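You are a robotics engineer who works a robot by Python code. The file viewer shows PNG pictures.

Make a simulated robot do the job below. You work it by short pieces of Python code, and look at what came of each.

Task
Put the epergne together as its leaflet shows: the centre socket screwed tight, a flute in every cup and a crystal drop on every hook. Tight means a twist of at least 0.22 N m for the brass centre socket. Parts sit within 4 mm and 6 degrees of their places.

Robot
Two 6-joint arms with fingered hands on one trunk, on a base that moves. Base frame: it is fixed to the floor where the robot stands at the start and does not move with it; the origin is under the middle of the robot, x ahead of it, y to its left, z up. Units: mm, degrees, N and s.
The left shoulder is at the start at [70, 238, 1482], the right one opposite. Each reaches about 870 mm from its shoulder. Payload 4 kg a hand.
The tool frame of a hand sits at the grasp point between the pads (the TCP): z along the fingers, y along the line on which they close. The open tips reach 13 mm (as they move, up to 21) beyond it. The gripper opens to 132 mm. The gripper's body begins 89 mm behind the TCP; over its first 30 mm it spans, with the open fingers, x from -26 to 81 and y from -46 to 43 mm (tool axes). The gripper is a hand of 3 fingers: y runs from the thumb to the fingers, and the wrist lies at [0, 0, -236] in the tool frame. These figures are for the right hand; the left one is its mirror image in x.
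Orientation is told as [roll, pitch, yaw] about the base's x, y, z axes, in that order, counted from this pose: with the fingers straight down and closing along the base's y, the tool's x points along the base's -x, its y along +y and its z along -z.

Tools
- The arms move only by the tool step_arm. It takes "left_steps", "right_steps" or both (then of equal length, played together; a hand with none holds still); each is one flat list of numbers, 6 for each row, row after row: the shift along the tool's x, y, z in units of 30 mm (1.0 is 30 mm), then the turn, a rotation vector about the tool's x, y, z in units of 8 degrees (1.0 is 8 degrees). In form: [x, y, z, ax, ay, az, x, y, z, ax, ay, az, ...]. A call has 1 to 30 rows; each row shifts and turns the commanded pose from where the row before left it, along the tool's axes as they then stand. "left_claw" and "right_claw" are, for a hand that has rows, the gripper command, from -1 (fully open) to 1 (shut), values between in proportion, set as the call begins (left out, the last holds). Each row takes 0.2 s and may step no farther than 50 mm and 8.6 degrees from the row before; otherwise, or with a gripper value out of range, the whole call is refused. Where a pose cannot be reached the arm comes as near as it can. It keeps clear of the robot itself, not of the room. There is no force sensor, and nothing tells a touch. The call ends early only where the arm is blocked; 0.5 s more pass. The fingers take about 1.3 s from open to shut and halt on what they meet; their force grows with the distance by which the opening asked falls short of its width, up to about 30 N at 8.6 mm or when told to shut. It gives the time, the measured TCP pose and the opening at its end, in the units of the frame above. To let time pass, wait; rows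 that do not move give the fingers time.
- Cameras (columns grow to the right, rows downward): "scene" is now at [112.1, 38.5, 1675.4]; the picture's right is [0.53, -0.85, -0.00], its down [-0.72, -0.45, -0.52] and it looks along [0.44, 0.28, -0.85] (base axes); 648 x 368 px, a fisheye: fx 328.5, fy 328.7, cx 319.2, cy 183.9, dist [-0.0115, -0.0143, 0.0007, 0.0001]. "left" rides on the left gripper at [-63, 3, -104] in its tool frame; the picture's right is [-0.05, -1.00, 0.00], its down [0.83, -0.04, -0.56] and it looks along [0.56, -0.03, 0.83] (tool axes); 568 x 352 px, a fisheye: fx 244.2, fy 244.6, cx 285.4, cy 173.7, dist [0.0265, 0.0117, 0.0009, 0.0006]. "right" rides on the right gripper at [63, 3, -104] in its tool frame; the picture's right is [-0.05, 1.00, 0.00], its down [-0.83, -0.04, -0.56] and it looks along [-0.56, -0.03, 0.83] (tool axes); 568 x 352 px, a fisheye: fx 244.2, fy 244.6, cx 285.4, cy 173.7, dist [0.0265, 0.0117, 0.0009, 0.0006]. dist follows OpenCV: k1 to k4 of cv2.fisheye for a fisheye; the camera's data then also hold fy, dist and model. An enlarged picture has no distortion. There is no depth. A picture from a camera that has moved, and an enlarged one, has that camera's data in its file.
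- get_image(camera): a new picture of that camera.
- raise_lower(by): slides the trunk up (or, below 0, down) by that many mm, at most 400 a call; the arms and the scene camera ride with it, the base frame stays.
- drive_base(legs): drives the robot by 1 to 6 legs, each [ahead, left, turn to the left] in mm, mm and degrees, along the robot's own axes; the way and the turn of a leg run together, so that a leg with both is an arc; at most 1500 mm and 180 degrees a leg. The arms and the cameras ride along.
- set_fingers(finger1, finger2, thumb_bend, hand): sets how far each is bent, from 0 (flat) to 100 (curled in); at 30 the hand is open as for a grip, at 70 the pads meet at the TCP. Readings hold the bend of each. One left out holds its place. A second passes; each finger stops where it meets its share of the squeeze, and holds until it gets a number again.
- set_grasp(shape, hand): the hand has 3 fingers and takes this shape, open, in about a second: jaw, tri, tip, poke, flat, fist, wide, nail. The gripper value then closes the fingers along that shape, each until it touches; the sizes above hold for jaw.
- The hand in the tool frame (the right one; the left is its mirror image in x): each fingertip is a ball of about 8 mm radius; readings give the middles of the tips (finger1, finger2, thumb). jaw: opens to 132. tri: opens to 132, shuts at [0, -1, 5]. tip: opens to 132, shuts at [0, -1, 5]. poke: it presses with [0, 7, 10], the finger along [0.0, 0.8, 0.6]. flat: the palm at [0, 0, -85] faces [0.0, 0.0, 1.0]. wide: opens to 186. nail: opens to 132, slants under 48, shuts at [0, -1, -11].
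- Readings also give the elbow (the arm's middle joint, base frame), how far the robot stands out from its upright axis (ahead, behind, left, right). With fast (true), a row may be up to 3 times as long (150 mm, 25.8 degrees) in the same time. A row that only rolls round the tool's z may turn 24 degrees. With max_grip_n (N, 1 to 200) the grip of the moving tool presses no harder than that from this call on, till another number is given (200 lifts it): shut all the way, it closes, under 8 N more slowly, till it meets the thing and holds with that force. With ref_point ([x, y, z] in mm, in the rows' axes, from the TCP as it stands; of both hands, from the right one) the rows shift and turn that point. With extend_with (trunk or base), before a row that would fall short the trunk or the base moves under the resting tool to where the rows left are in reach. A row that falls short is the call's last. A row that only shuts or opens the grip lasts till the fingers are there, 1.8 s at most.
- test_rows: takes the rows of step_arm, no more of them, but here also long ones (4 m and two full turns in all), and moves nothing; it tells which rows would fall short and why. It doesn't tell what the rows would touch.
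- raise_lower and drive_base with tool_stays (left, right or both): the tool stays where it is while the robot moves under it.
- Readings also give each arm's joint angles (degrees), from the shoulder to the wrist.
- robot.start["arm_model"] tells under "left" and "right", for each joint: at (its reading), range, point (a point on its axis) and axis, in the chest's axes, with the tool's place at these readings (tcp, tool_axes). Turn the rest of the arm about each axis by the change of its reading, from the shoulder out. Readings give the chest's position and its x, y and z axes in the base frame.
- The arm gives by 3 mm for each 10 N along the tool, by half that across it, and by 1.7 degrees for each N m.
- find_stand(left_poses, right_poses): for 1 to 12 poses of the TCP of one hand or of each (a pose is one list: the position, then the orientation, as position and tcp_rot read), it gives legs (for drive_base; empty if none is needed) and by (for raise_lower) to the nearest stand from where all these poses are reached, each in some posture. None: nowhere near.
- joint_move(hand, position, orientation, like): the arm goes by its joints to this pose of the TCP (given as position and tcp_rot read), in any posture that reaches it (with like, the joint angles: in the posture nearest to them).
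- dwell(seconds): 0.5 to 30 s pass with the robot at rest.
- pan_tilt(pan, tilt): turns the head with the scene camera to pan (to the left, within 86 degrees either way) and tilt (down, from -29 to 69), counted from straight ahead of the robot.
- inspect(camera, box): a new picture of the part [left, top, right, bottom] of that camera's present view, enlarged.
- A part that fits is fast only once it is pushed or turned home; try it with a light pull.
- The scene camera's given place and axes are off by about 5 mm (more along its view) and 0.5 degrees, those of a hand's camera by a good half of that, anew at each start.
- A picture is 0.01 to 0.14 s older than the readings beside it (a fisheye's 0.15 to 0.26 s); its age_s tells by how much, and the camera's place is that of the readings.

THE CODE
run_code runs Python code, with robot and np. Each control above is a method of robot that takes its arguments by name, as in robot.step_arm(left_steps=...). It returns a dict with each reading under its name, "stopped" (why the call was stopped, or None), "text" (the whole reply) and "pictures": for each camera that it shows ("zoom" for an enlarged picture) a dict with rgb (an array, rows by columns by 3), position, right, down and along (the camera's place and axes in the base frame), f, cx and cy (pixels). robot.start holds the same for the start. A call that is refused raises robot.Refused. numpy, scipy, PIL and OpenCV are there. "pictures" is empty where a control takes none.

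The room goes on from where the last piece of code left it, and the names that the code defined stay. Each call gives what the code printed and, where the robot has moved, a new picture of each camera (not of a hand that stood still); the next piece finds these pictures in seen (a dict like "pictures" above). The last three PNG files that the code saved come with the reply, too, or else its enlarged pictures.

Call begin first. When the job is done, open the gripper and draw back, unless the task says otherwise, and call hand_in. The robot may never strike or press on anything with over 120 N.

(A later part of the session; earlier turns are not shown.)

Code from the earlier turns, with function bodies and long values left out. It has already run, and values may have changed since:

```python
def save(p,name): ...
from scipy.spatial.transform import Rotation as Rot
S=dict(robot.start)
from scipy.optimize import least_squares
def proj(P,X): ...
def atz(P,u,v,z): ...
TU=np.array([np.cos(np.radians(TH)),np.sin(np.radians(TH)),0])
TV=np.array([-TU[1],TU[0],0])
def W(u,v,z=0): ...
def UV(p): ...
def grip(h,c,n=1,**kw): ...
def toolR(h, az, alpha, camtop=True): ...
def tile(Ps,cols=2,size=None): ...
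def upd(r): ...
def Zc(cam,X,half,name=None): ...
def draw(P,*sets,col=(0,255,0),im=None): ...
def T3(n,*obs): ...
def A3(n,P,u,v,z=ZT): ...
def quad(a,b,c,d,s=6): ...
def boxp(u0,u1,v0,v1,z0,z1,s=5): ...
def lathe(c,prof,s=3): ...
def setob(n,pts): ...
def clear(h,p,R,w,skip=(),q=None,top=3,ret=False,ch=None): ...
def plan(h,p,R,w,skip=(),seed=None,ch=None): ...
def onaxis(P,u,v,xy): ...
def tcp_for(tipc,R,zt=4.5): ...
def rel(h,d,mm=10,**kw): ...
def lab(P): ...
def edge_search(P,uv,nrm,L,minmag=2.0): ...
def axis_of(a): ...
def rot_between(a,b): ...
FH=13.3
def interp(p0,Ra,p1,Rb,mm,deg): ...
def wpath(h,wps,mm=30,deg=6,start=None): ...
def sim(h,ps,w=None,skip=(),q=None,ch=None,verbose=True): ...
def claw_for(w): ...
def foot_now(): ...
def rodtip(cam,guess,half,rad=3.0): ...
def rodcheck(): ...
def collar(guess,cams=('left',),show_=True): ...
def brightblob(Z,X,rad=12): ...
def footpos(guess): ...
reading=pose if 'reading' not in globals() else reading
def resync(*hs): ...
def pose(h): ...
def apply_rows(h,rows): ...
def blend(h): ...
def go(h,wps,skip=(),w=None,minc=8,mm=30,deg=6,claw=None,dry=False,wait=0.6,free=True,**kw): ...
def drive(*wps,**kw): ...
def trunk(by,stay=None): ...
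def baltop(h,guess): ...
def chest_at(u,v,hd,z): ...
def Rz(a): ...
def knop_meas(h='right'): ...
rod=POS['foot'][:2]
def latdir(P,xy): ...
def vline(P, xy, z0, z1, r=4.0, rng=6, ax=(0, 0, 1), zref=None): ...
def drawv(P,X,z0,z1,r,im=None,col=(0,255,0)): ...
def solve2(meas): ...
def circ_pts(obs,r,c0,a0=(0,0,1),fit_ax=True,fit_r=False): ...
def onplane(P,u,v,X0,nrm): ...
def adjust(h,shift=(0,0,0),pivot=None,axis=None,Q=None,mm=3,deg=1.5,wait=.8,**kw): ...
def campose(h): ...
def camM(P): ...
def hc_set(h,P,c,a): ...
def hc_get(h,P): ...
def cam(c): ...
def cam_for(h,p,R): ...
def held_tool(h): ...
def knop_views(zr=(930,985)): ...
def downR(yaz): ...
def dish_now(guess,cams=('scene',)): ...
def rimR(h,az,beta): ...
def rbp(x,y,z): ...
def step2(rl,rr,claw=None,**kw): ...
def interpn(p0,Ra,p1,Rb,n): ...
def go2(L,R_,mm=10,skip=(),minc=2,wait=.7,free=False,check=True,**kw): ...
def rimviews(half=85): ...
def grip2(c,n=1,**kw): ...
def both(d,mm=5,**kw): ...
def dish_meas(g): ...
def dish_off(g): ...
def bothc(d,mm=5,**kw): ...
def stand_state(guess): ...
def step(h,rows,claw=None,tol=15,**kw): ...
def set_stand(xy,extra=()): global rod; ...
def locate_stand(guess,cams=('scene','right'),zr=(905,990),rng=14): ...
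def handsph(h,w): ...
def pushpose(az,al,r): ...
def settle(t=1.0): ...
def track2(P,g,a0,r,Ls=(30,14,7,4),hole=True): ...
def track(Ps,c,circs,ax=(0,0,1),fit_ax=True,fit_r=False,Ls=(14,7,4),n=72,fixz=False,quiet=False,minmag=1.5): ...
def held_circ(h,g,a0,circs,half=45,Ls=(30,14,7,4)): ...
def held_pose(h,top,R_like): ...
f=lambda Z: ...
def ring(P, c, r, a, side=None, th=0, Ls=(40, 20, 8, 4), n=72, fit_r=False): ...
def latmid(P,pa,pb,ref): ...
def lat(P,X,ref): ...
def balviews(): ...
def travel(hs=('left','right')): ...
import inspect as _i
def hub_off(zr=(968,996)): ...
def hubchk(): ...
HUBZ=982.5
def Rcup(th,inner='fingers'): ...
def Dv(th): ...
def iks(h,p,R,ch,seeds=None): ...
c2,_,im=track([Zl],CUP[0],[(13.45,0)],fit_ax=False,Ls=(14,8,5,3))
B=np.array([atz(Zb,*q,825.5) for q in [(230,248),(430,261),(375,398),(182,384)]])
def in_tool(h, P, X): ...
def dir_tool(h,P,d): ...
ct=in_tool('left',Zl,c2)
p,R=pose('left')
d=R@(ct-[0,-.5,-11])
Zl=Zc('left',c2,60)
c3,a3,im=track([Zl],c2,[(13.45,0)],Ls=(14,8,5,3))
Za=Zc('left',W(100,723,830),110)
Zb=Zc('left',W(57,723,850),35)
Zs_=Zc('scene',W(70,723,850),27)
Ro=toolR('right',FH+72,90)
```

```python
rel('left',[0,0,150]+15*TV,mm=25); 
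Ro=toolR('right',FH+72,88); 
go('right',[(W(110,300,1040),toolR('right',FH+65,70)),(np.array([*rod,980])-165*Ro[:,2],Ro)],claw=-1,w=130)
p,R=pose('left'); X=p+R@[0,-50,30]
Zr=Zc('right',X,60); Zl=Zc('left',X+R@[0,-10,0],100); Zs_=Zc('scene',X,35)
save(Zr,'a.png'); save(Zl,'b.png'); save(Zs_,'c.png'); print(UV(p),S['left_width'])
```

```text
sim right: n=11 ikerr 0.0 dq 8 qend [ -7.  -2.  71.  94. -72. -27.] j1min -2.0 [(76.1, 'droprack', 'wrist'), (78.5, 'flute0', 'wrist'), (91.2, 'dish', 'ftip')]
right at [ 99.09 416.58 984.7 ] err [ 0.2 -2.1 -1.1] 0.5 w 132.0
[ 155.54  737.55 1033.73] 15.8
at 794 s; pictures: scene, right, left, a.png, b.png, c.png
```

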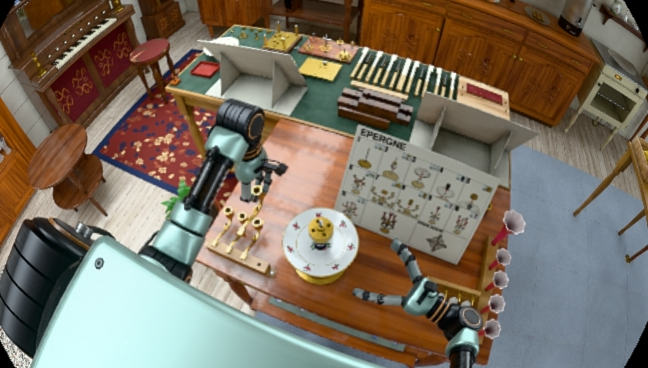

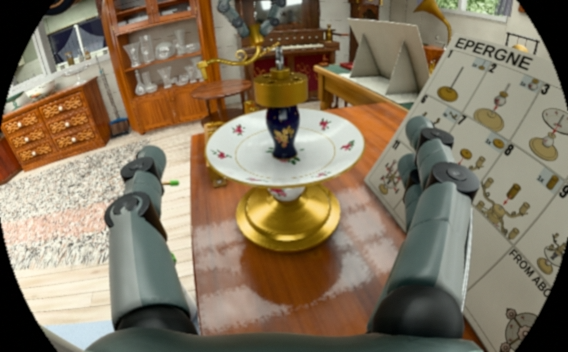

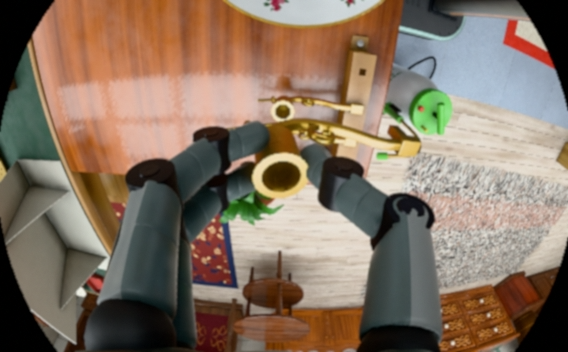

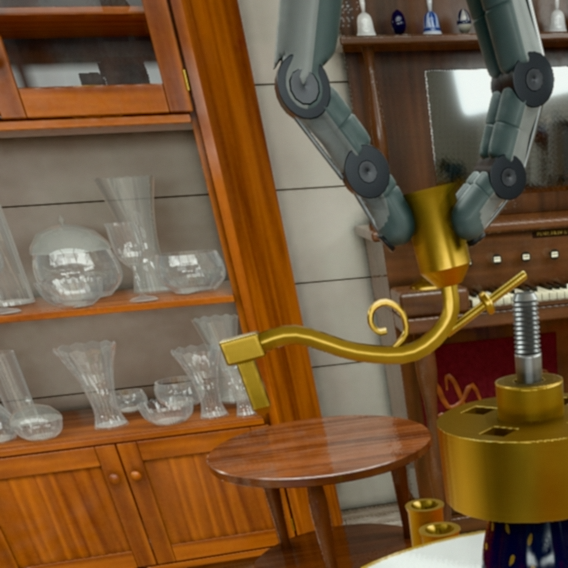

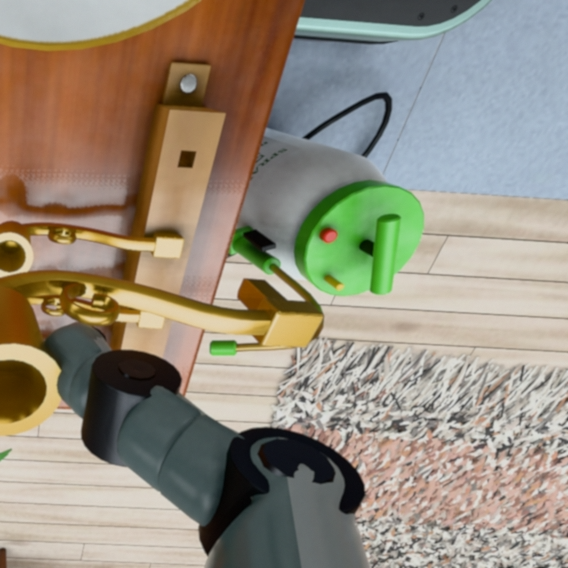

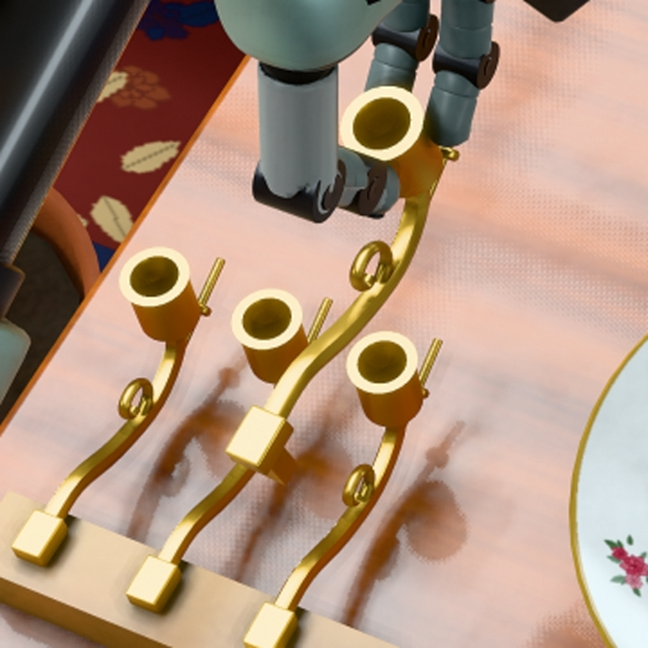

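```python
def box_edges(b):
    (x0,x1),(y0,y1),(z0,z1)=b; E=[]; L=[(x0,x1),(y0,y1),(z0,z1)]; I=np.eye(3)
    for a in range(3):
        j,k=(a+1)%3,(a+2)%3
        for sj in (0,1):
            for sk in (0,1):
                A=np.zeros(3);B=np.zeros(3); A[a],B[a]=L[a]; A[j]=B[j]=L[j][sj]; A[k]=B[k]=L[k][sk]
                E.append((A,B,I[j]*(2*sj-1),I[k]*(2*sk-1)))
    return E
def hit_box(X,o,b,eps=.3):
    lo=np.array([k[0] for k in b])+eps; hi=np.array([k[1] for k in b])-eps; d=o-X; d[np.abs(d)<1e-9]=1e-9
    t0=(lo-X)/d; t1=(hi-X)/d; tn=np.minimum(t0,t1).max(1); tf=np.maximum(t0,t1).min(1); return (tn<tf)&(tf>0)
AG=dict(bx=8.5,by=6.15,bz=10.,pg=4.,pl=20.,cx=98.8,cz=47.3,cr=13.45,bo=0.)
def arm_pts(g,o,cup=True,sel=None,zmin=-99):
    blk=((-g['bx']+g['bo'],g['bx']+g['bo']),(-g['by'],g['by']),(0,g['bz'])); peg=((-g['pg'],g['pg']),(-g['pg'],g['pg']),(-g['pl'],0)); stem=((g['bx'],40),(-3.3,3.3),(1.5,9.5))
    X=[];T=[];V=[]
    for b in (blk,peg):
        for A,B,n1,n2 in box_edges(b):
            s=np.linspace(.15,.85,7)[:,None]; P=A+(B-A)*s; X.append(P); T.append(np.tile((B-A)/np.linalg.norm(B-A),(7,1)))
            v=(((o-P)@n1>0)|((o-P)@n2>0))
            if b is peg and abs(A[2])<1e-6 and abs(B[2])<1e-6: v&=False
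            V.append(v)
    X=np.vstack(X);T=np.vstack(T);V=np.concatenate(V)
    if sel is None:
        for b in (blk,peg,stem): V&=~hit_box(X,o,b)
        V&=X[:,2]>zmin
    t=np.linspace(0,2*np.pi,48,endpoint=False); C=np.c_[g['cx']+g['cr']*np.cos(t),g['cr']*np.sin(t),g['cz']+0*t]
    X=np.vstack([X,C]); T=np.vstack([T,np.c_[-np.sin(t),np.cos(t),0*t]]); V=np.r_[V,np.full(48,bool(cup))]
    if sel is not None: V=sel
    return X[V],T[V],V
def fit_arm(Ps,c,R,Ls=(12,7,4,3),cups=None,free=(),zmin=-99,quiet=False,wr=1e-2,offs=False):
    cups=cups or [True]*len(Ps); g=dict(AG); n=len(Ps)
    x=np.r_[c,0,0,0,[g[k] for k in free],np.zeros(3*n if offs else 0)]; x0=x.copy(); nf=len(free)
    def un(x):
        gg=dict(g); gg.update(zip(free,x[6:6+nf])); return x[:3],Rot.from_rotvec(np.radians(x[3:6])).as_matrix()@R,gg
    def of(x,i): return x[6+nf+3*i:9+nf+3*i] if offs else 0
    for L in Ls:
        cc,RR,gg=un(x); E=[]
        for i,(P,cu) in enumerate(zip(Ps,cups)):
            o=RR.T@(P['position']-cc); X,T,V=arm_pts(gg,o,cu,zmin=zmin); Xw=X@RR.T+cc+of(x,i); uv=proj(P,Xw); t=proj(P,Xw+.1*T@RR.T)-uv; t/=np.linalg.norm(t,axis=1)[:,None]; nr=np.c_[t[:,1],-t[:,0]]
            e,ok=edge_search(P,uv,nr,L,1.5); E.append((P,o,V,e,nr,ok))
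        def f(y,rob=True):
            cc,RR,gg=un(y); r=np.concatenate([((proj(P,arm_pts(gg,o,sel=V)[0]@RR.T+cc+of(y,i))-e)*nr).sum(1)[ok] for i,(P,o,V,e,nr,ok) in enumerate(E)])
            if not rob: return r
            return np.r_[np.sign(r)*np.sqrt(np.log1p(r**2)),(y[:3]-x0[:3])*1e-2,y[3:6]*wr,(y[6:6+nf]-x0[6:6+nf])*.3,y[6+nf:]*1.]
        x=least_squares(f,x).x
    cc,RR,gg=un(x); r=f(x,False)
    if not quiet: print('org',UV(cc),'yaw',round(np.degrees(np.arctan2(RR[:,0]@TV,RR[:,0]@TU)),2),'pitch(cup up)',round(np.degrees(np.arcsin(RR[2,0])),2),'roll',round(np.degrees(np.arcsin(RR[2,1])),2),'inl',(np.abs(r)<1.5).sum(),'/',len(r),{k:round(gg[k],2) for k in free},x[6+nf:].round(1) if offs else '')
    ims=[draw(P,arm_pts(gg,o,sel=V)[0]@RR.T+cc+of(x,i)) for i,(P,o,V,e,nr,ok) in enumerate(E)]
    return cc,RR,ims,gg
def arm_from(obs,c,R):
    # obs: (P,model point,(u,v))
    def f(y):
        RR=Rot.from_rotvec(y[3:]).as_matrix()@R; return np.r_[np.concatenate([proj(P,RR@np.array(m,float)+y[:3])-np.array(q) for P,m,q in obs]),y[3:]*1.]
    s=least_squares(f,np.r_[c,0,0,0]); print('res',s.fun[:-3].round(0)); return s.x[:3],Rot.from_rotvec(s.x[3:]).as_matrix()@R
RT=np.column_stack([TU,TV,[0,0,1]])
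obs=[(Zr,(-8.5,-6.15,0),(229,365)),(Zr,(8.5,-6.15,0),(264,355)),(Zr,(-4,-4,-20),(254,410)),(Zs_,(98.8,0,47.3),(382,123)),(Zs_,(0,0,10),(254,436)),(Zl,(0,0,10),(294,328)),(Zl,(-4,-4,-20),(266,280)),(Zl,(4,-4,-20),(245,278))]
c,Ra=arm_from(obs,W(57,737,980),RT)
c,Ra,ims,gg=fit_arm([Zr,Zl,Zs_],c,Ra,cups=[False,True,True],Ls=(7,4,3),offs=True,free=('pl','cx','cz'))
save(tile(ims,3,560),'a.png')
```

```text
res [-5. -1. -2.  1. -5. -3. -0. -0.  1. -1. -2. -1. -3. -2. -3. -1.]
org [ 65.3  746.46 980.5 ] yaw -1.78 pitch(cup up) 4.88 roll -2.63 inl 257 / 325 {'pl': np.float64(20.4), 'cx': np.float64(99.44), 'cz': np.float64(45.76)} [ 0.5  0.6 -0.3 -1.1 -0.1  0.2  0.7 -0.5  0.1]
at 794 s; pictures: a.png
```

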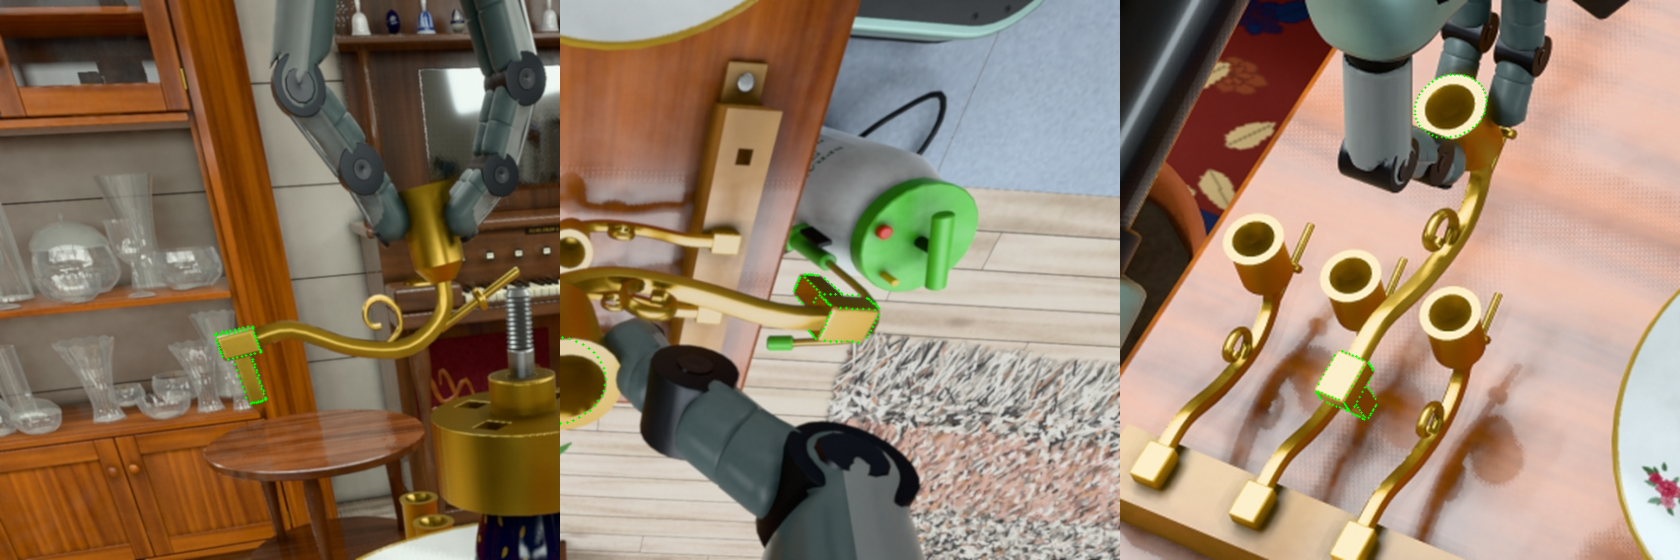

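```python
def arm_views(c,Ra,cams=('right','left','scene')):
    Ps=[];cu=[]
    for k in cams:
        X=c+Ra@[0,0,-4]
        if k=='scene': Ps.append(Zc(k,c+Ra@[40,0,15],30)); cu.append(True)
        elif k=='left': 
            P=Zc(k,X,35); Q=Zc(k,c+Ra@[99,0,47],45); Q=dict(Q,position=P['position']); Ps+= [P,Q]; cu+=[False,True]
        else: Ps.append(Zc(k,X,30)); cu.append(False)
    return Ps,cu
Ps,cu=arm_views(c,Ra)
print([p['position'] for p in Ps])
save(tile(Ps,2,560),'b.png')
c,Ra,ims,gg=fit_arm(Ps,c,Ra,cups=cu,Ls=(14,7,4,3),offs=True,free=('pl','cx','cz','bx','by','bz','pg','bo'))
save(tile(ims,2,560),'a.png')
```

```text
[array([ 418.33,  212.14, 1047.77]), array([ 417.51,  582.08, 1134.7 ]), array([ 417.51,  582.08, 1134.7 ]), array([ 139.83,  280.74, 1679.98])]
org [ 65.56 746.21 981.15] yaw -4.02 pitch(cup up) 7.74 roll -2.72 inl 253 / 306 {'pl': np.float64(21.05), 'cx': np.float64(99.33), 'cz': np.float64(47.75), 'bx': np.float64(8.17), 'by': np.float64(6.38), 'bz': np.float64(8.87), 'pg': np.float64(3.94), 'bo': np.float64(1.27)} [-0.1  0.3 -0.3 -1.7 -0.2  1.3  2.1  0.2 -0.7 -0.3 -0.4 -0.3]
at 794 s; pictures: b.png, a.png
```

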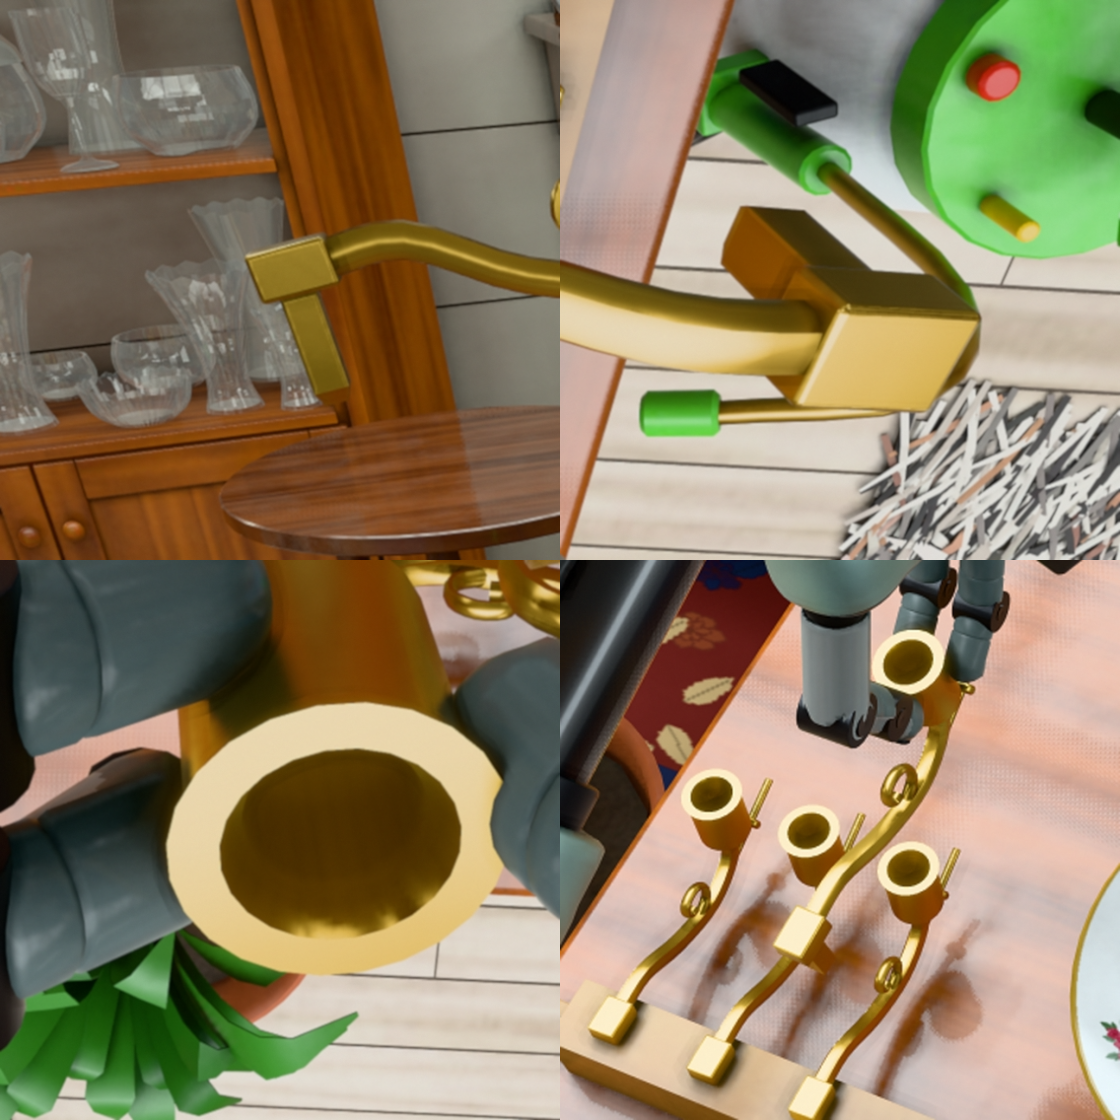

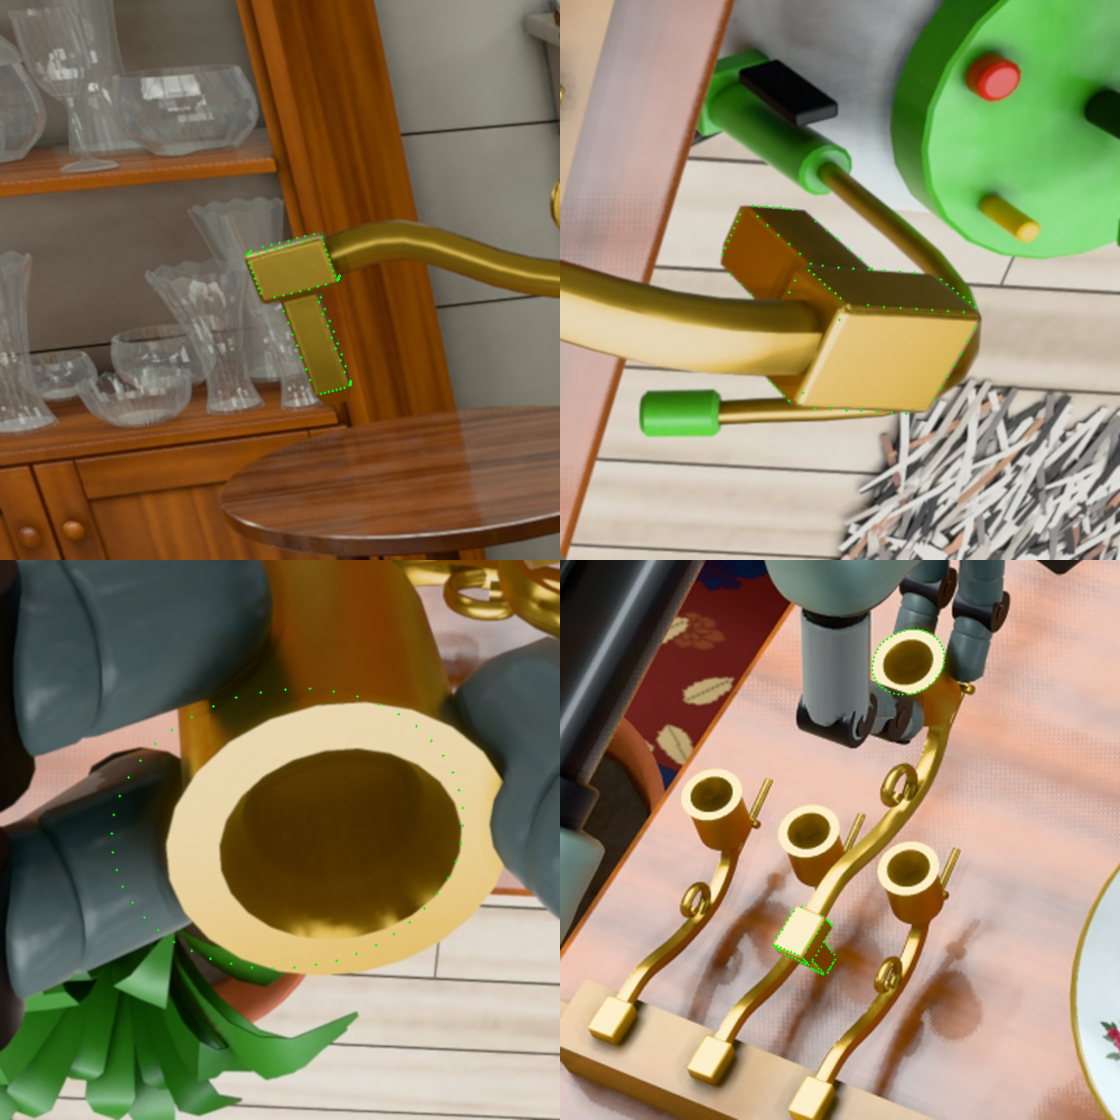

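```python
k=568/560
AG.update(pl=21,bx=8.2,by=6.3,bz=9,bo=1.2)
g0=onplane(Ps[2],338*k,(838-560)*k,c+Ra@[99,0,47],np.array([0,0,1.]))
cc,aa,im=track([Ps[2]],g0,[(13.45,0)],Ra[:,2],Ls=(20,14,7,4))
obs=[(Ps[0],(-7,-6.3,0),(262*k,302*k)),(Ps[0],(9.4,-6.3,0),(340*k,280*k)),(Ps[0],(-4,-4,-21),(318*k,393*k)),(Ps[3],(99,0,47.3),((908-560)*648/560,(661-560)*648/560)),(Ps[2],(99,0,47.3),proj(Ps[2],cc)),(Ps[1],(1.2,0,9),((887-560)*k,360*k)),(Ps[1],(-4,-4,-21),((805-560)*k,210*k)),(Ps[1],(4,-4,-21),((742-560)*k,206*k))]
c,Ra=arm_from(obs,c,Ra)
c,Ra,ims,gg=fit_arm(Ps,c,Ra,cups=cu,Ls=(20,10,6,4,3),offs=True,free=('pl','cx','cz','bx','by','bz','pg','bo'))
save(tile(ims,2,560),'a.png')
```

```text
c [ 155.62  743.01 1040.31] tilt u,v [-8.    4.01] r [13.45] inl 63 / 66
res [ -7.  -6. -11.  -2. -11.  -2.  -3.   3.  -1.  -0.  -2.  -4.  -8.  -2.  -4.  -2.]
org [ 64.45 746.82 980.72] yaw -4.14 pitch(cup up) 8.13 roll -2.86 inl 278 / 331 {'pl': np.float64(21.01), 'cx': np.float64(99.59), 'cz': np.float64(47.22), 'bx': np.float64(8.21), 'by': np.float64(6.39), 'bz': np.float64(8.85), 'pg': np.float64(3.93), 'bo': np.float64(1.37)} [ 0.9  0.7 -0.  -0.9 -0.4  1.3 -0.8  0.5 -1.5  0.8 -0.8  0.2]
at 794 s; pictures: a.png
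```

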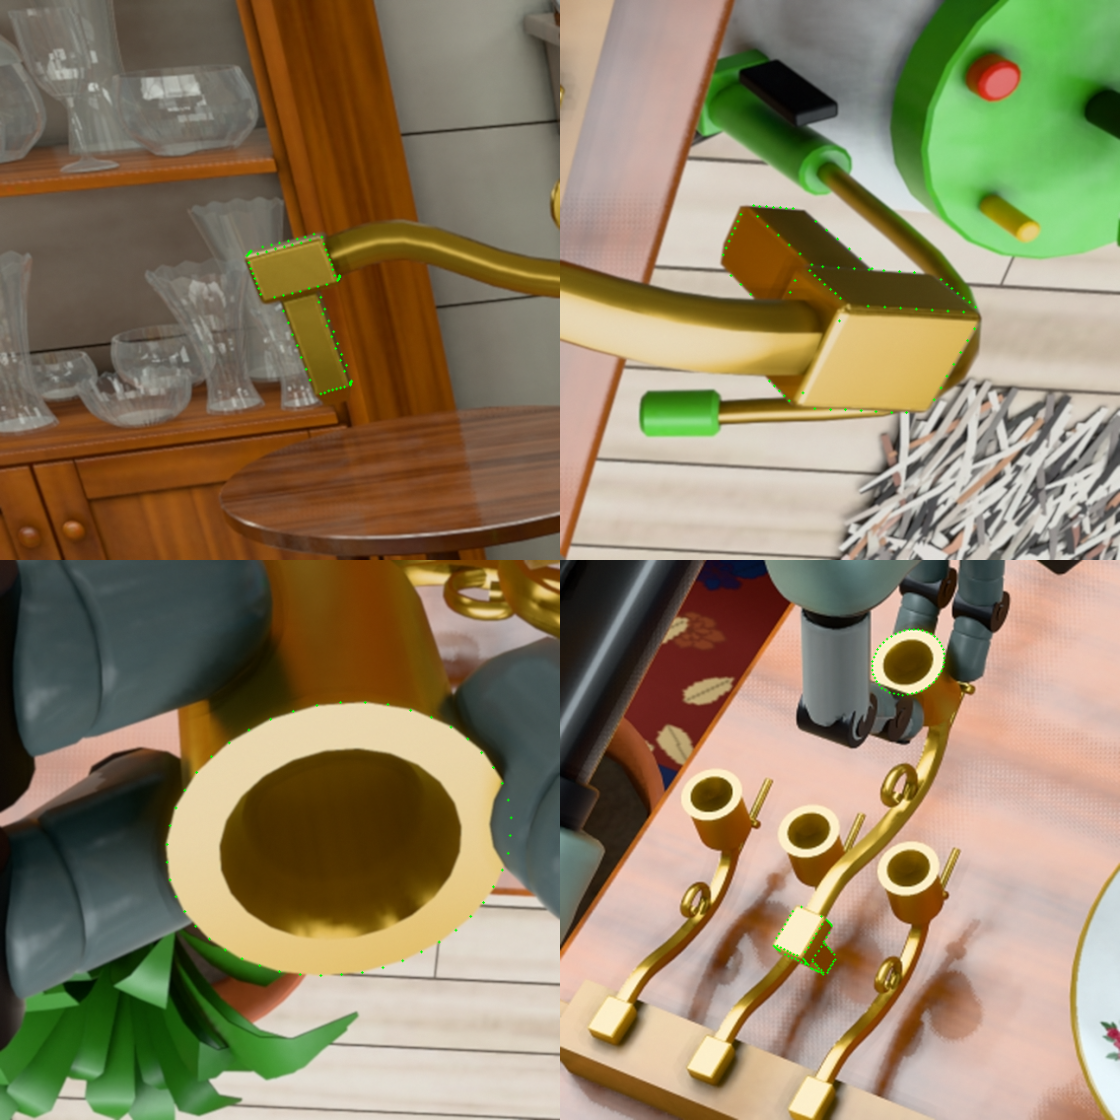

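```python
AG.update(pl=21,bx=8.2,by=6.35,bz=8.9,bo=1.3,pg=3.95,cx=99.7,cz=47.2)
AH={}
def arm_get(h='left',P=None):
    p,R=pose(h)
    if P is not None:
        P0=cam_for(h,np.zeros(3),np.eye(3)); R=camM(P)@camM(P0).T; p=P['position']-R@P0['position']
    return p+R@AH['c'],R@AH['R']
def arm_set(P,c,Ra,h='left'):
    AH['c']=in_tool(h,P,c); AH['R']=dir_tool(h,P,Ra)
def arm_inhand(Ls=(24,14,7,4,3),show=None):
    c,Ra=arm_get(); P=Zc('left',c+Ra@[0,0,-4],35); Q=Zc('left',c+Ra@[99,0,47],55); Q=dict(Q,position=P['position'])
    c,Ra=arm_get(P=P); c1,R1,ims,_=fit_arm([P,Q],c,Ra,Ls=Ls,cups=[False,True]); print('  in-hand change',(c1-c).round(2),np.degrees(Rot.from_matrix(Ra.T@R1).as_rotvec()).round(2)); arm_set(P,c1,R1); return ims
arm_set(Ps[1],c+[-.9,0,0],Ra)
ims=arm_inhand()
def arm_pose(org,th):
    Rw=np.column_stack([Dv(th),Dv(th+90),[0,0,1]]); R=Rw@AH['R'].T; return np.array(org)-R@AH['c'],R
hole=np.array([*rod,HUBZ])+19.55*Dv(45)
p1,R1=arm_pose(hole+[0,0,21+14],45); plan('left',p1,R1,17)
p0,R0=arm_pose(hole+[0,0,21+20]+45*Dv(100),40); plan('left',p0,R0,17)
go('left',[(p0,R0),(p1,R1,10)],mm=20,deg=4)
ims+=arm_inhand()
save(tile(ims,2,500),'a.png')
```

```text
org [ 62.78 747.19 980.83] yaw -3.97 pitch(cup up) 7.27 roll -2.82 inl 105 / 117 {} 
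  in-hand change [-0.81 -0.02  0.11] [0.07 0.85 0.21]
ik 2.8 [  30.28    3.05    0.     77.75    6.33 -115.     50.15] [(91.6, 'foot', 'tmid'), (95.1, 'hub', 'ttip'), (122.2, 'bal', 'ttip')]
ik 6.4 [  30.37    8.04    0.     77.75   10.15 -115.     43.79] [(118.1, 'foot', 'tmid'), (119.4, 'hub', 'tmid'), (146.4, 'dish', 'ttip')]
sim left: n=16 ikerr 6.4 dq 4 qend [  30.    3.   78.    6. -115.   50.] j1min 3.0 [(92.0, 'foot', 'tmid'), (95.5, 'hub', 'ttip'), (122.5, 'bal', 'ttip')]
Traceback (most recent call last):
  File "code156", line 21, in <module>
    go('left',[(p0,R0),(p1,R1,10)],mm=20,deg=4)
    ~~^^^^^^^^^^^^^^^^^^^^^^^^^^^^^^^^^^^^^^^^^
  File "code57", line 26, in go
    if e>3 or c<minc or dq>35: raise RuntimeError('path refused by my check')
                               ^^^^^^^^^^^^^^^^^^^^^^^^^^^^^^^^^^^^^^^^^^^^^^
RuntimeError: path refused by my check
at 794 s; pictures: 1439_zoom.png, 1441_zoom.png
```

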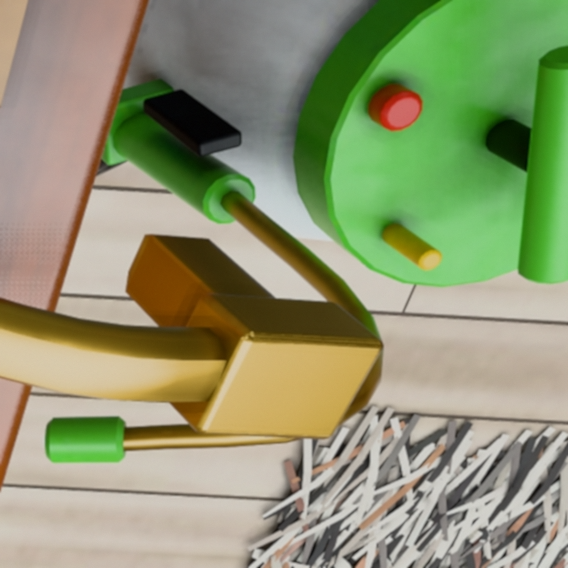

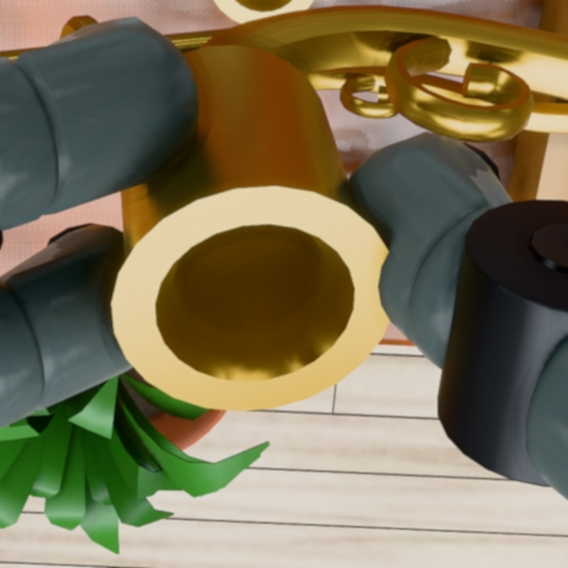

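```python
drive([*W(-342,412)[:2],13.1],tool_stays='right')
p1,R1=arm_pose(hole+[0,0,21+10],45); plan('left',p1,R1,17)
p0,R0=arm_pose(hole+[0,0,21+14]+45*Dv(100),40); plan('left',p0,R0,17)
print(UV(arm_get()[0]),UV(pose('right')[0]))
ims=arm_inhand()
```

```text
base [-345.59  415.03] -0.1 t 796.6
ik 0.0 [  39.13    2.51    0.     63.03    5.28 -109.52   49.24] [(89.4, 'foot', 'tmid'), (92.3, 'hub', 'ttip'), (119.3, 'bal', 'ttip')]
ik 0.0 [  39.32    6.62    0.     63.03    7.58 -110.16   42.1 ] [(114.0, 'foot', 'tbase'), (115.1, 'hub', 'tmid'), (140.6, 'dish', 'ttip')]
[ 33.34 800.46 994.44] [101.12 416.92 984.6 ]
org [ 21.66 749.15 975.54] yaw -7.0 pitch(cup up) 9.91 roll -4.91 inl 44 / 44 {} 
  in-hand change [ 1.82  3.64 -4.68] [-2.43 -2.4  -3.09]
at 797 s; pictures: scene, left, 1445_zoom.png, 1447_zoom.png
```

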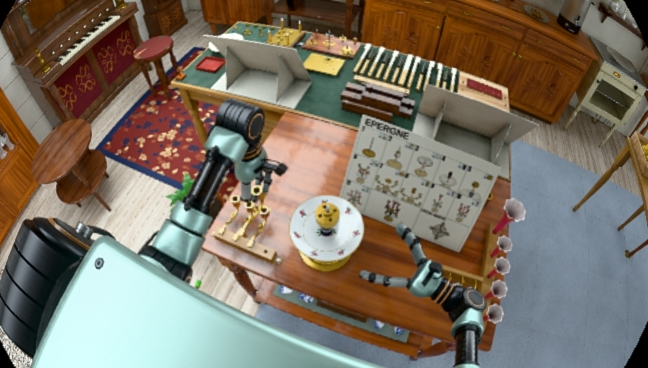

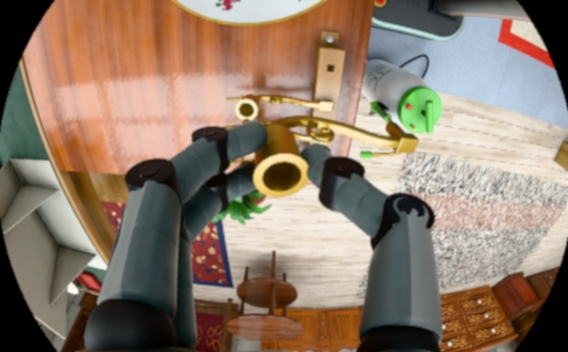

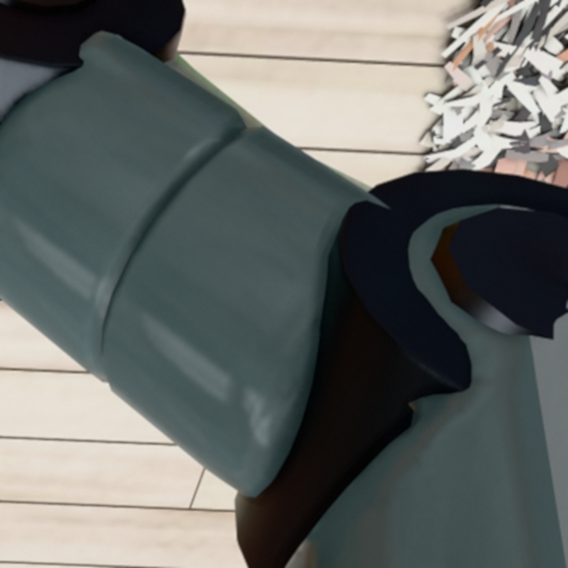

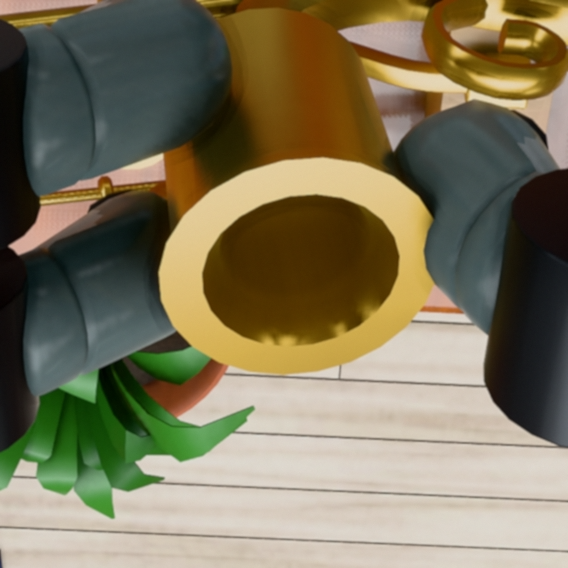

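```python
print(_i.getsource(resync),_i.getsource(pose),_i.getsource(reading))
print(UV(pose('left')[0]),UV(reading('left')[0]),pose('left')[1].round(2),reading('left')[1].round(2),AH)
print(UV(arm_get()[0]))
```

```text
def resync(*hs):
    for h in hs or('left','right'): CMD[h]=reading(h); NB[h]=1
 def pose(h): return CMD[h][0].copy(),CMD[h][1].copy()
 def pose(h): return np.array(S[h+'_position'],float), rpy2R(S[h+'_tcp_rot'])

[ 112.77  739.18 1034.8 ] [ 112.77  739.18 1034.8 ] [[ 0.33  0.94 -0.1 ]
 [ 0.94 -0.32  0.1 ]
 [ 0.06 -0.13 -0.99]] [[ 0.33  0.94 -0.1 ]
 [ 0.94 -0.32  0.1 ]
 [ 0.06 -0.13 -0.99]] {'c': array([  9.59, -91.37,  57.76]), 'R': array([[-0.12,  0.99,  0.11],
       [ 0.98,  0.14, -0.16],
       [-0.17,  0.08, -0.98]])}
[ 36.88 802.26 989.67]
at 797 s; pictures: none, as the robot has not moved
```

```python
R0=np.diag([-1.,1,-1]); resync()
print(pose('left')[1].round(2),UV(arm_get()[0]))
import types,dis
def gl(f):
    out=set()
    def rec(co):
        for ins in dis.get_instructions(co):
            if ins.opname=='LOAD_GLOBAL': out.add(ins.argval)
        for k_ in co.co_consts:
            if isinstance(k_,types.CodeType): rec(k_)
    rec(f.__code__); return out
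G=globals(); used={}
for n_,f_ in list(G.items()):
    if isinstance(f_,types.FunctionType) and f_.__code__.co_filename.startswith('code'):
        for u_ in gl(f_):
            if u_ in G and not callable(G[u_]) and not isinstance(G[u_],types.ModuleType): used.setdefault(u_,[]).append(n_)
print({k_:v_[:3] for k_,v_ in used.items()})
```

```text
[[-0.23  0.97  0.  ]
 [ 0.97  0.23  0.  ]
 [ 0.    0.   -1.  ]] [ 21.39 748.61 977.04]
{'R0': ['rpy2R', 'R2rpy'], 'S': ['upd', 'chest', 'ik'], 'CMD': ['pose', 'step', 'resync'], 'AM': ['fk_chest', 'ik'], 'IDX': ['ik', 'sim'], 'robot': ['step', 'move', 'zoom'], 'TV': ['W', 'UV', 'resid'], 'TO': ['W', 'UV'], 'TU': ['W', 'UV', 'resid'], 'FEAT': ['collect', 'BA', 'resid'], 'OBS': ['collect', 'BA'], 'CAL': ['fix', 'BA'], 'Ct': ['atx'], 'OB': ['setob', 'clear'], 'POS': ['foot_now', 'rodcheck', 'set_stand'], 'ZTIP': ['footpos', 'knop_views', 'balviews'], 'NB': ['resync', 'blend'], 'LOG': ['blend'], 'HELD': ['knop_meas'], 'rod': ['knop_views', 'dish_off', 'lat'], 'HC': ['hc_set', 'hc_get'], 'MR': ['cam_for'], 'MP': ['cam_for'], 'PROF': ['set_stand'], 'ZT': ['set_stand', 'pushpose'], 'FH': ['pushpose', 'Rcup'], 'BALC': ['balviews'], 'AG': ['fit_arm'], 'AH': ['arm_get', 'arm_set', 'arm_pose']}
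at 797 s; pictures: none, as the robot has not moved
```

```python
P=cam('left'); c,Ra=arm_get(P=P); arm_set(P,c-np.array([1.82,3.64,-4.68]),Ra@Rot.from_rotvec(-np.radians([-2.43,-2.4,-3.09])).as_matrix())
ims=arm_inhand(Ls=(30,20,12,7,4,3)); save(tile(ims,2,500),'a.png')
```

```text
org [ 20.04 745.05 977.61] yaw -4.42 pitch(cup up) 8.67 roll -5.08 inl 102 / 117 {} 
  in-hand change [ 1.19 -0.72 -2.61] [-2.2  -1.34 -0.46]
at 797 s; pictures: a.png
```

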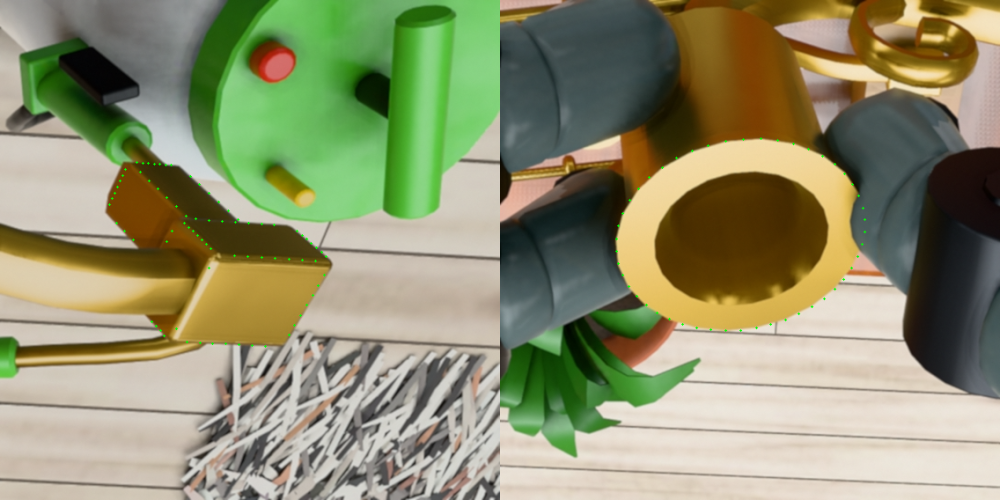

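```python
pb,Rb=arm_pose(hole+[0,0,21+12],45); pa,Rq=arm_pose(hole+[0,0,21+18]+45*Dv(100),40)
go('left',[(pa,Rq),(pb,Rb,10)],mm=20,deg=4)
ims=arm_inhand()
X=hole+[0,0,8]
Vs=[Zc('left',X,40),Zc('right',X,40),Zc('scene',X,27)]
save(tile(Vs,3,560),'a.png'); save(tile(ims,2,400),'b.png')
```

```text
sim left: n=16 ikerr 0.0 dq 5 qend [  42.    2.   59.    4. -110.   50.] j1min 2.0 [(92.3, 'foot', 'tmid'), (95.1, 'hub', 'ttip'), (122.1, 'bal', 'ttip')]
left at [ 235.72  658.54 1054.7 ] err [-0.8 -0.8 -1.5] 0.2 w 14.8
org [ 163.52  589.42 1012.  ] yaw 42.49 pitch(cup up) 1.43 roll -5.67 inl 63 / 76 {} 
  in-hand change [ 0.32  1.21 -2.12] [-5.86 -1.48 -2.41]
at 802 s; pictures: scene, left, a.png, b.png
```

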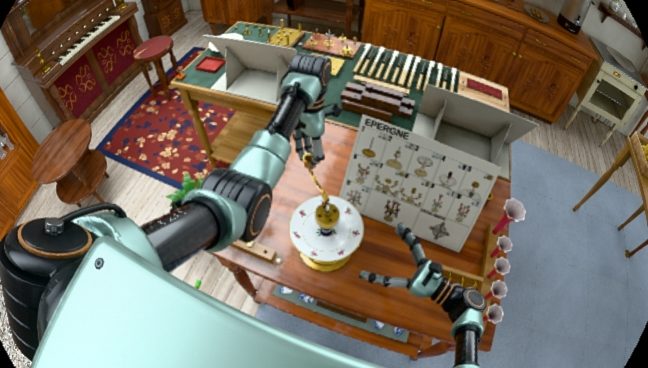

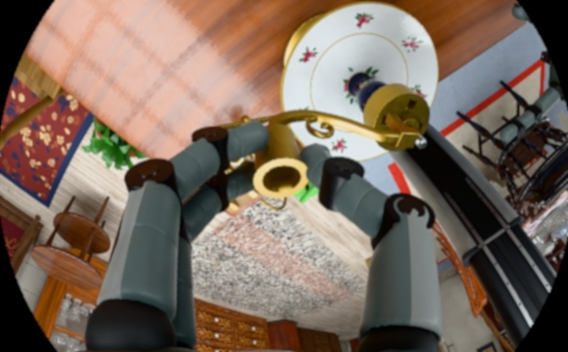

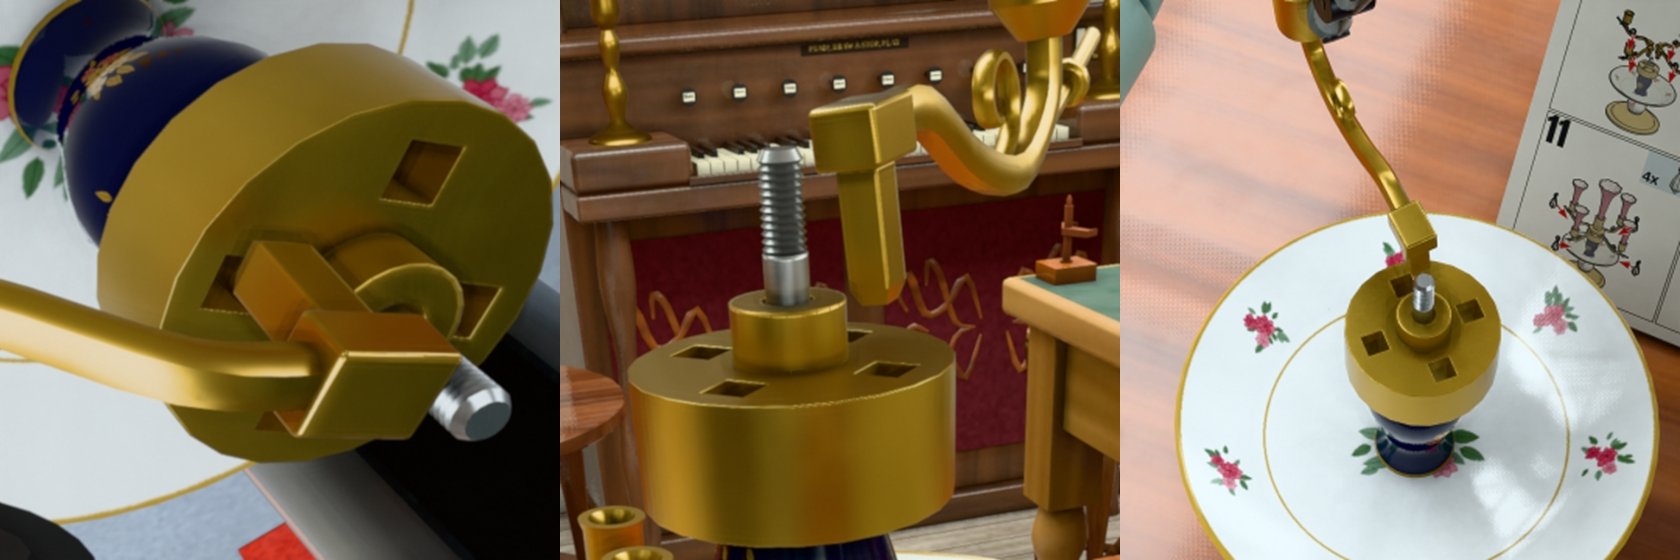

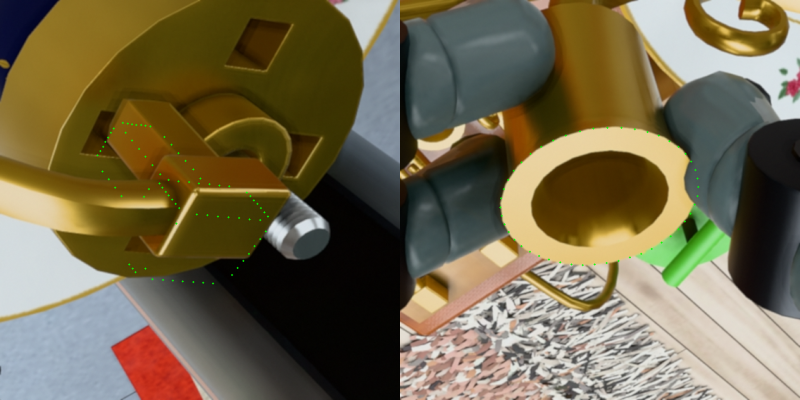

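```python
HG=dict(hr=19.55,hh=4.45)
def hub_pts(o,occ=None,sel=None):
    # o: camera in hub frame (origin top-face centre, x through hole 0)
    X=[];T=[]
    t=np.linspace(0,2*np.pi,60,endpoint=False)
    for r,z in((29.85,0),(10.4,10)):
        tt=t if r>20 else t[::2]; X.append(np.c_[r*np.cos(tt),r*np.sin(tt),z+0*tt]); T.append(np.c_[-np.sin(tt),np.cos(tt),0*tt])
    for k in range(4):
        Q=Rz(90*k)
        for j in range(4):
            Qj=Rz(90*j); s=np.linspace(-3.2,3.2,7); P=np.c_[np.full(7,HG['hh']),s,0*s]@Qj.T+[HG['hr'],0,0]
            X.append(P@Q.T); T.append(np.tile(Q@Qj@[0,1,0],(7,1)))
    X=np.vstack(X);T=np.vstack(T)
    if sel is None:
        V=np.ones(len(X),bool); d=o-X; d/=np.linalg.norm(d,axis=1)[:,None]
        for s in np.arange(1.5,70,1.):
            Y=X+d*s; r=np.hypot(Y[:,0],Y[:,1]); V&=~(((r<10.8)&(Y[:,2]<9.9))|((r<4.5)&(Y[:,2]<35)))
        if occ is not None: V&=~occ(X)
    else: V=sel
    return X[V],T[V],V
def arm_boxes(g,m=0):
    return [((-g['bx']+g['bo']-m,g['bx']+g['bo']+m),(-g['by']-m,g['by']+m),(-m,g['bz']+m)),((-g['pg']-m,g['pg']+m),(-g['pg']-m,g['pg']+m),(-g['pl']-m,0)),((g['bx'],45),(-3.3-m,3.3+m),(-3,12))]
def joint(Ps,cups,c,Ra,hc,hyaw,cid,Ls=(12,7,4,3),others=(),quiet=False,wrot=1e-2):
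    n=max(cid)+1; x=np.r_[c,0,0,0,hc,hyaw,0,0,np.zeros(3*n)]; x0=x.copy(); g=AG
    def un(x): return x[:3],Rot.from_rotvec(np.radians(x[3:6])).as_matrix()@Ra,x[6:9],Rot.from_rotvec(np.radians([x[10],x[11],0])).as_matrix()@Rz(FH+x[9])
    of=lambda x,i:x[12+3*cid[i]:15+3*cid[i]]
    for L in Ls:
        cc,RR,h,RH=un(x); E=[]
        for i,(P,cu) in enumerate(zip(Ps,cups)):
            o=RR.T@(P['position']-cc); oh=RH.T@(P['position']-h)
            X,T,V=arm_pts(g,o,cu,zmin=max(-99,h[2]-cc[2]+.5))
            Xh=(X@RR.T+cc-h)@RH; d=oh-Xh; d/=np.linalg.norm(d,axis=1)[:,None]; keep=np.ones(len(X),bool)
            for s in np.arange(1.,70,1.):
                Y=Xh+d*s; r=np.hypot(Y[:,0],Y[:,1]); keep&=~(((r<10.8)&(Y[:,2]<10.2))|((r<4.5)&(Y[:,2]<35)))
            for k in others:
                Q=Rz(90*k); 
                for b in arm_boxes(g,.8): keep&=~hit_box((Xh-Q@[HG['hr'],0,0])@Q,(oh-Q@[HG['hr'],0,0])@Q,b,0)
            V[np.where(V)[0][~keep]]=False; X=X[keep];T=T[keep]
            def occ(Y):
                Ya=(Y@RH.T+h-cc)@RR; m=np.zeros(len(Y),bool)
                for b in arm_boxes(g,.7): m|=hit_box(Ya,o,b,0)
                for k in others:
                    Q=Rz(90*k)
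                    for b in arm_boxes(g,.8): m|=hit_box((Y-Q@[HG['hr'],0,0])@Q,(oh-Q@[HG['hr'],0,0])@Q,b,0)
                return m
            Y,TY,VY=hub_pts(oh,occ)
            Xw=np.vstack([X@RR.T+cc,Y@RH.T+h])+of(x,i); Tw=np.vstack([T@RR.T,TY@RH.T])
            uv=proj(P,Xw); t=proj(P,Xw+.1*Tw)-uv; t/=np.linalg.norm(t,axis=1)[:,None]; nr=np.c_[t[:,1],-t[:,0]]
            pxmm=np.linalg.norm(proj(P,h+P['right'])-proj(P,h)); e,ok=edge_search(P,uv,nr,max(2.5,round(L*min(1,pxmm/6)*2)/2),1.2); E.append((P,X,Y,e,nr,ok))
        def f(y,rob=True):
            cc,RR,h,RH=un(y); r=[((proj(P,np.vstack([X@RR.T+cc,Y@RH.T+h])+of(y,i))-e)*nr).sum(1) for i,(P,X,Y,e,nr,ok) in enumerate(E)]
            if not rob: return r
            r=np.concatenate([a[b[5]] for a,b in zip(r,E)])
            return np.r_[np.sign(r)*np.sqrt(np.log1p(r**2)),(y[:3]-x0[:3])*1e-2,y[3:6]*wrot,(y[6:10]-x0[6:10])*1e-2,y[10:12]*1.,y[12:]*.7]
        x=least_squares(f,x).x
    cc,RR,h,RH=un(x); r=f(x,False)
    tip=RH.T@(cc+RR@[0,0,-g['pl']]-h)-[HG['hr'],0,0]; Rr=RH.T@RR
    if not quiet:
        print('hub',UV(h),'yaw',x[9].round(2),'tilt',x[10:12].round(1),'offs',x[12:].round(1),'inl',[(int((np.abs(a[:len(b[1])])<1.5).sum()),len(b[1]),int((np.abs(a[len(b[1]):])<1.5).sum()),len(b[2])) for a,b in zip(r,E)])
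        print('peg tip in hole frame (out,left,up)',tip.round(2),'yaw',np.degrees(np.arctan2(Rr[1,0],Rr[0,0])).round(2),'pitch',np.degrees(np.arcsin(Rr[2,0])).round(2),'roll',np.degrees(np.arcsin(Rr[2,1])).round(2))
    ims=[draw(P,Y@RH.T+h+of(x,i),col=(0,255,255),im=draw(P,X@RR.T+cc+of(x,i))) for i,(P,X,Y,e,nr,ok) in enumerate(E)]
    return dict(c=cc,R=RR,h=h,RH=RH,yaw=x[9],tip=tip,Rr=Rr,ims=ims,off=x[12:].reshape(-1,3))
Q=Zc('left',arm_get()[0]+arm_get()[1]@[99,0,47],55); Q=dict(Q,position=Vs[0]['position'])
c,Ra=arm_get(P=Vs[0]); k=568/560
obs=[(Vs[0],(1.3,0,8.9),(378*k,396*k)),(Vs[0],(-4,-4,-21),(312*k,245*k)),(Vs[0],(4,-4,-21),(254*k,241*k)),(Q,(99.7,0,47.2),proj(Q,c+Ra@[99.7,0,47.2])),(Vs[1],(-6.9,-6.35,0),((875-560)*k,168*k)),(Vs[1],(-4,-4,-21),((887-560)*k,304*k)),(Vs[2],(1.3,0,8.9),((1412-1120)*648/560,222*648/560))]
c,Ra=arm_from(obs,c,Ra)
J=joint(Vs+[Q],[False,False,False,True],c,Ra,np.array([*rod,HUBZ]),45,[0,1,2,0],Ls=(20,12,7,4,3))
save(tile(J['ims'],2,560),'a.png')
```

```text
res [ 0. -1. -4. -2.  3. -2. -1.  0. -0.  3. -5. -7.  0.  3.]
hub [149.83 575.72 983.01] yaw 42.81 tilt [ 0.2 -0.4] offs [-1.9 -1.6  0.   0.6  1.3  1.8  1.3  0.3 -1.8] inl [(55, 79, 88, 109), (68, 93, 133, 173), (67, 82, 174, 182), (89, 127, 50, 109)]
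peg tip in hole frame (out,left,up) [ 2.94 -6.55  7.73] yaw 2.84 pitch 0.96 roll -4.95
at 802 s; pictures: a.png
```

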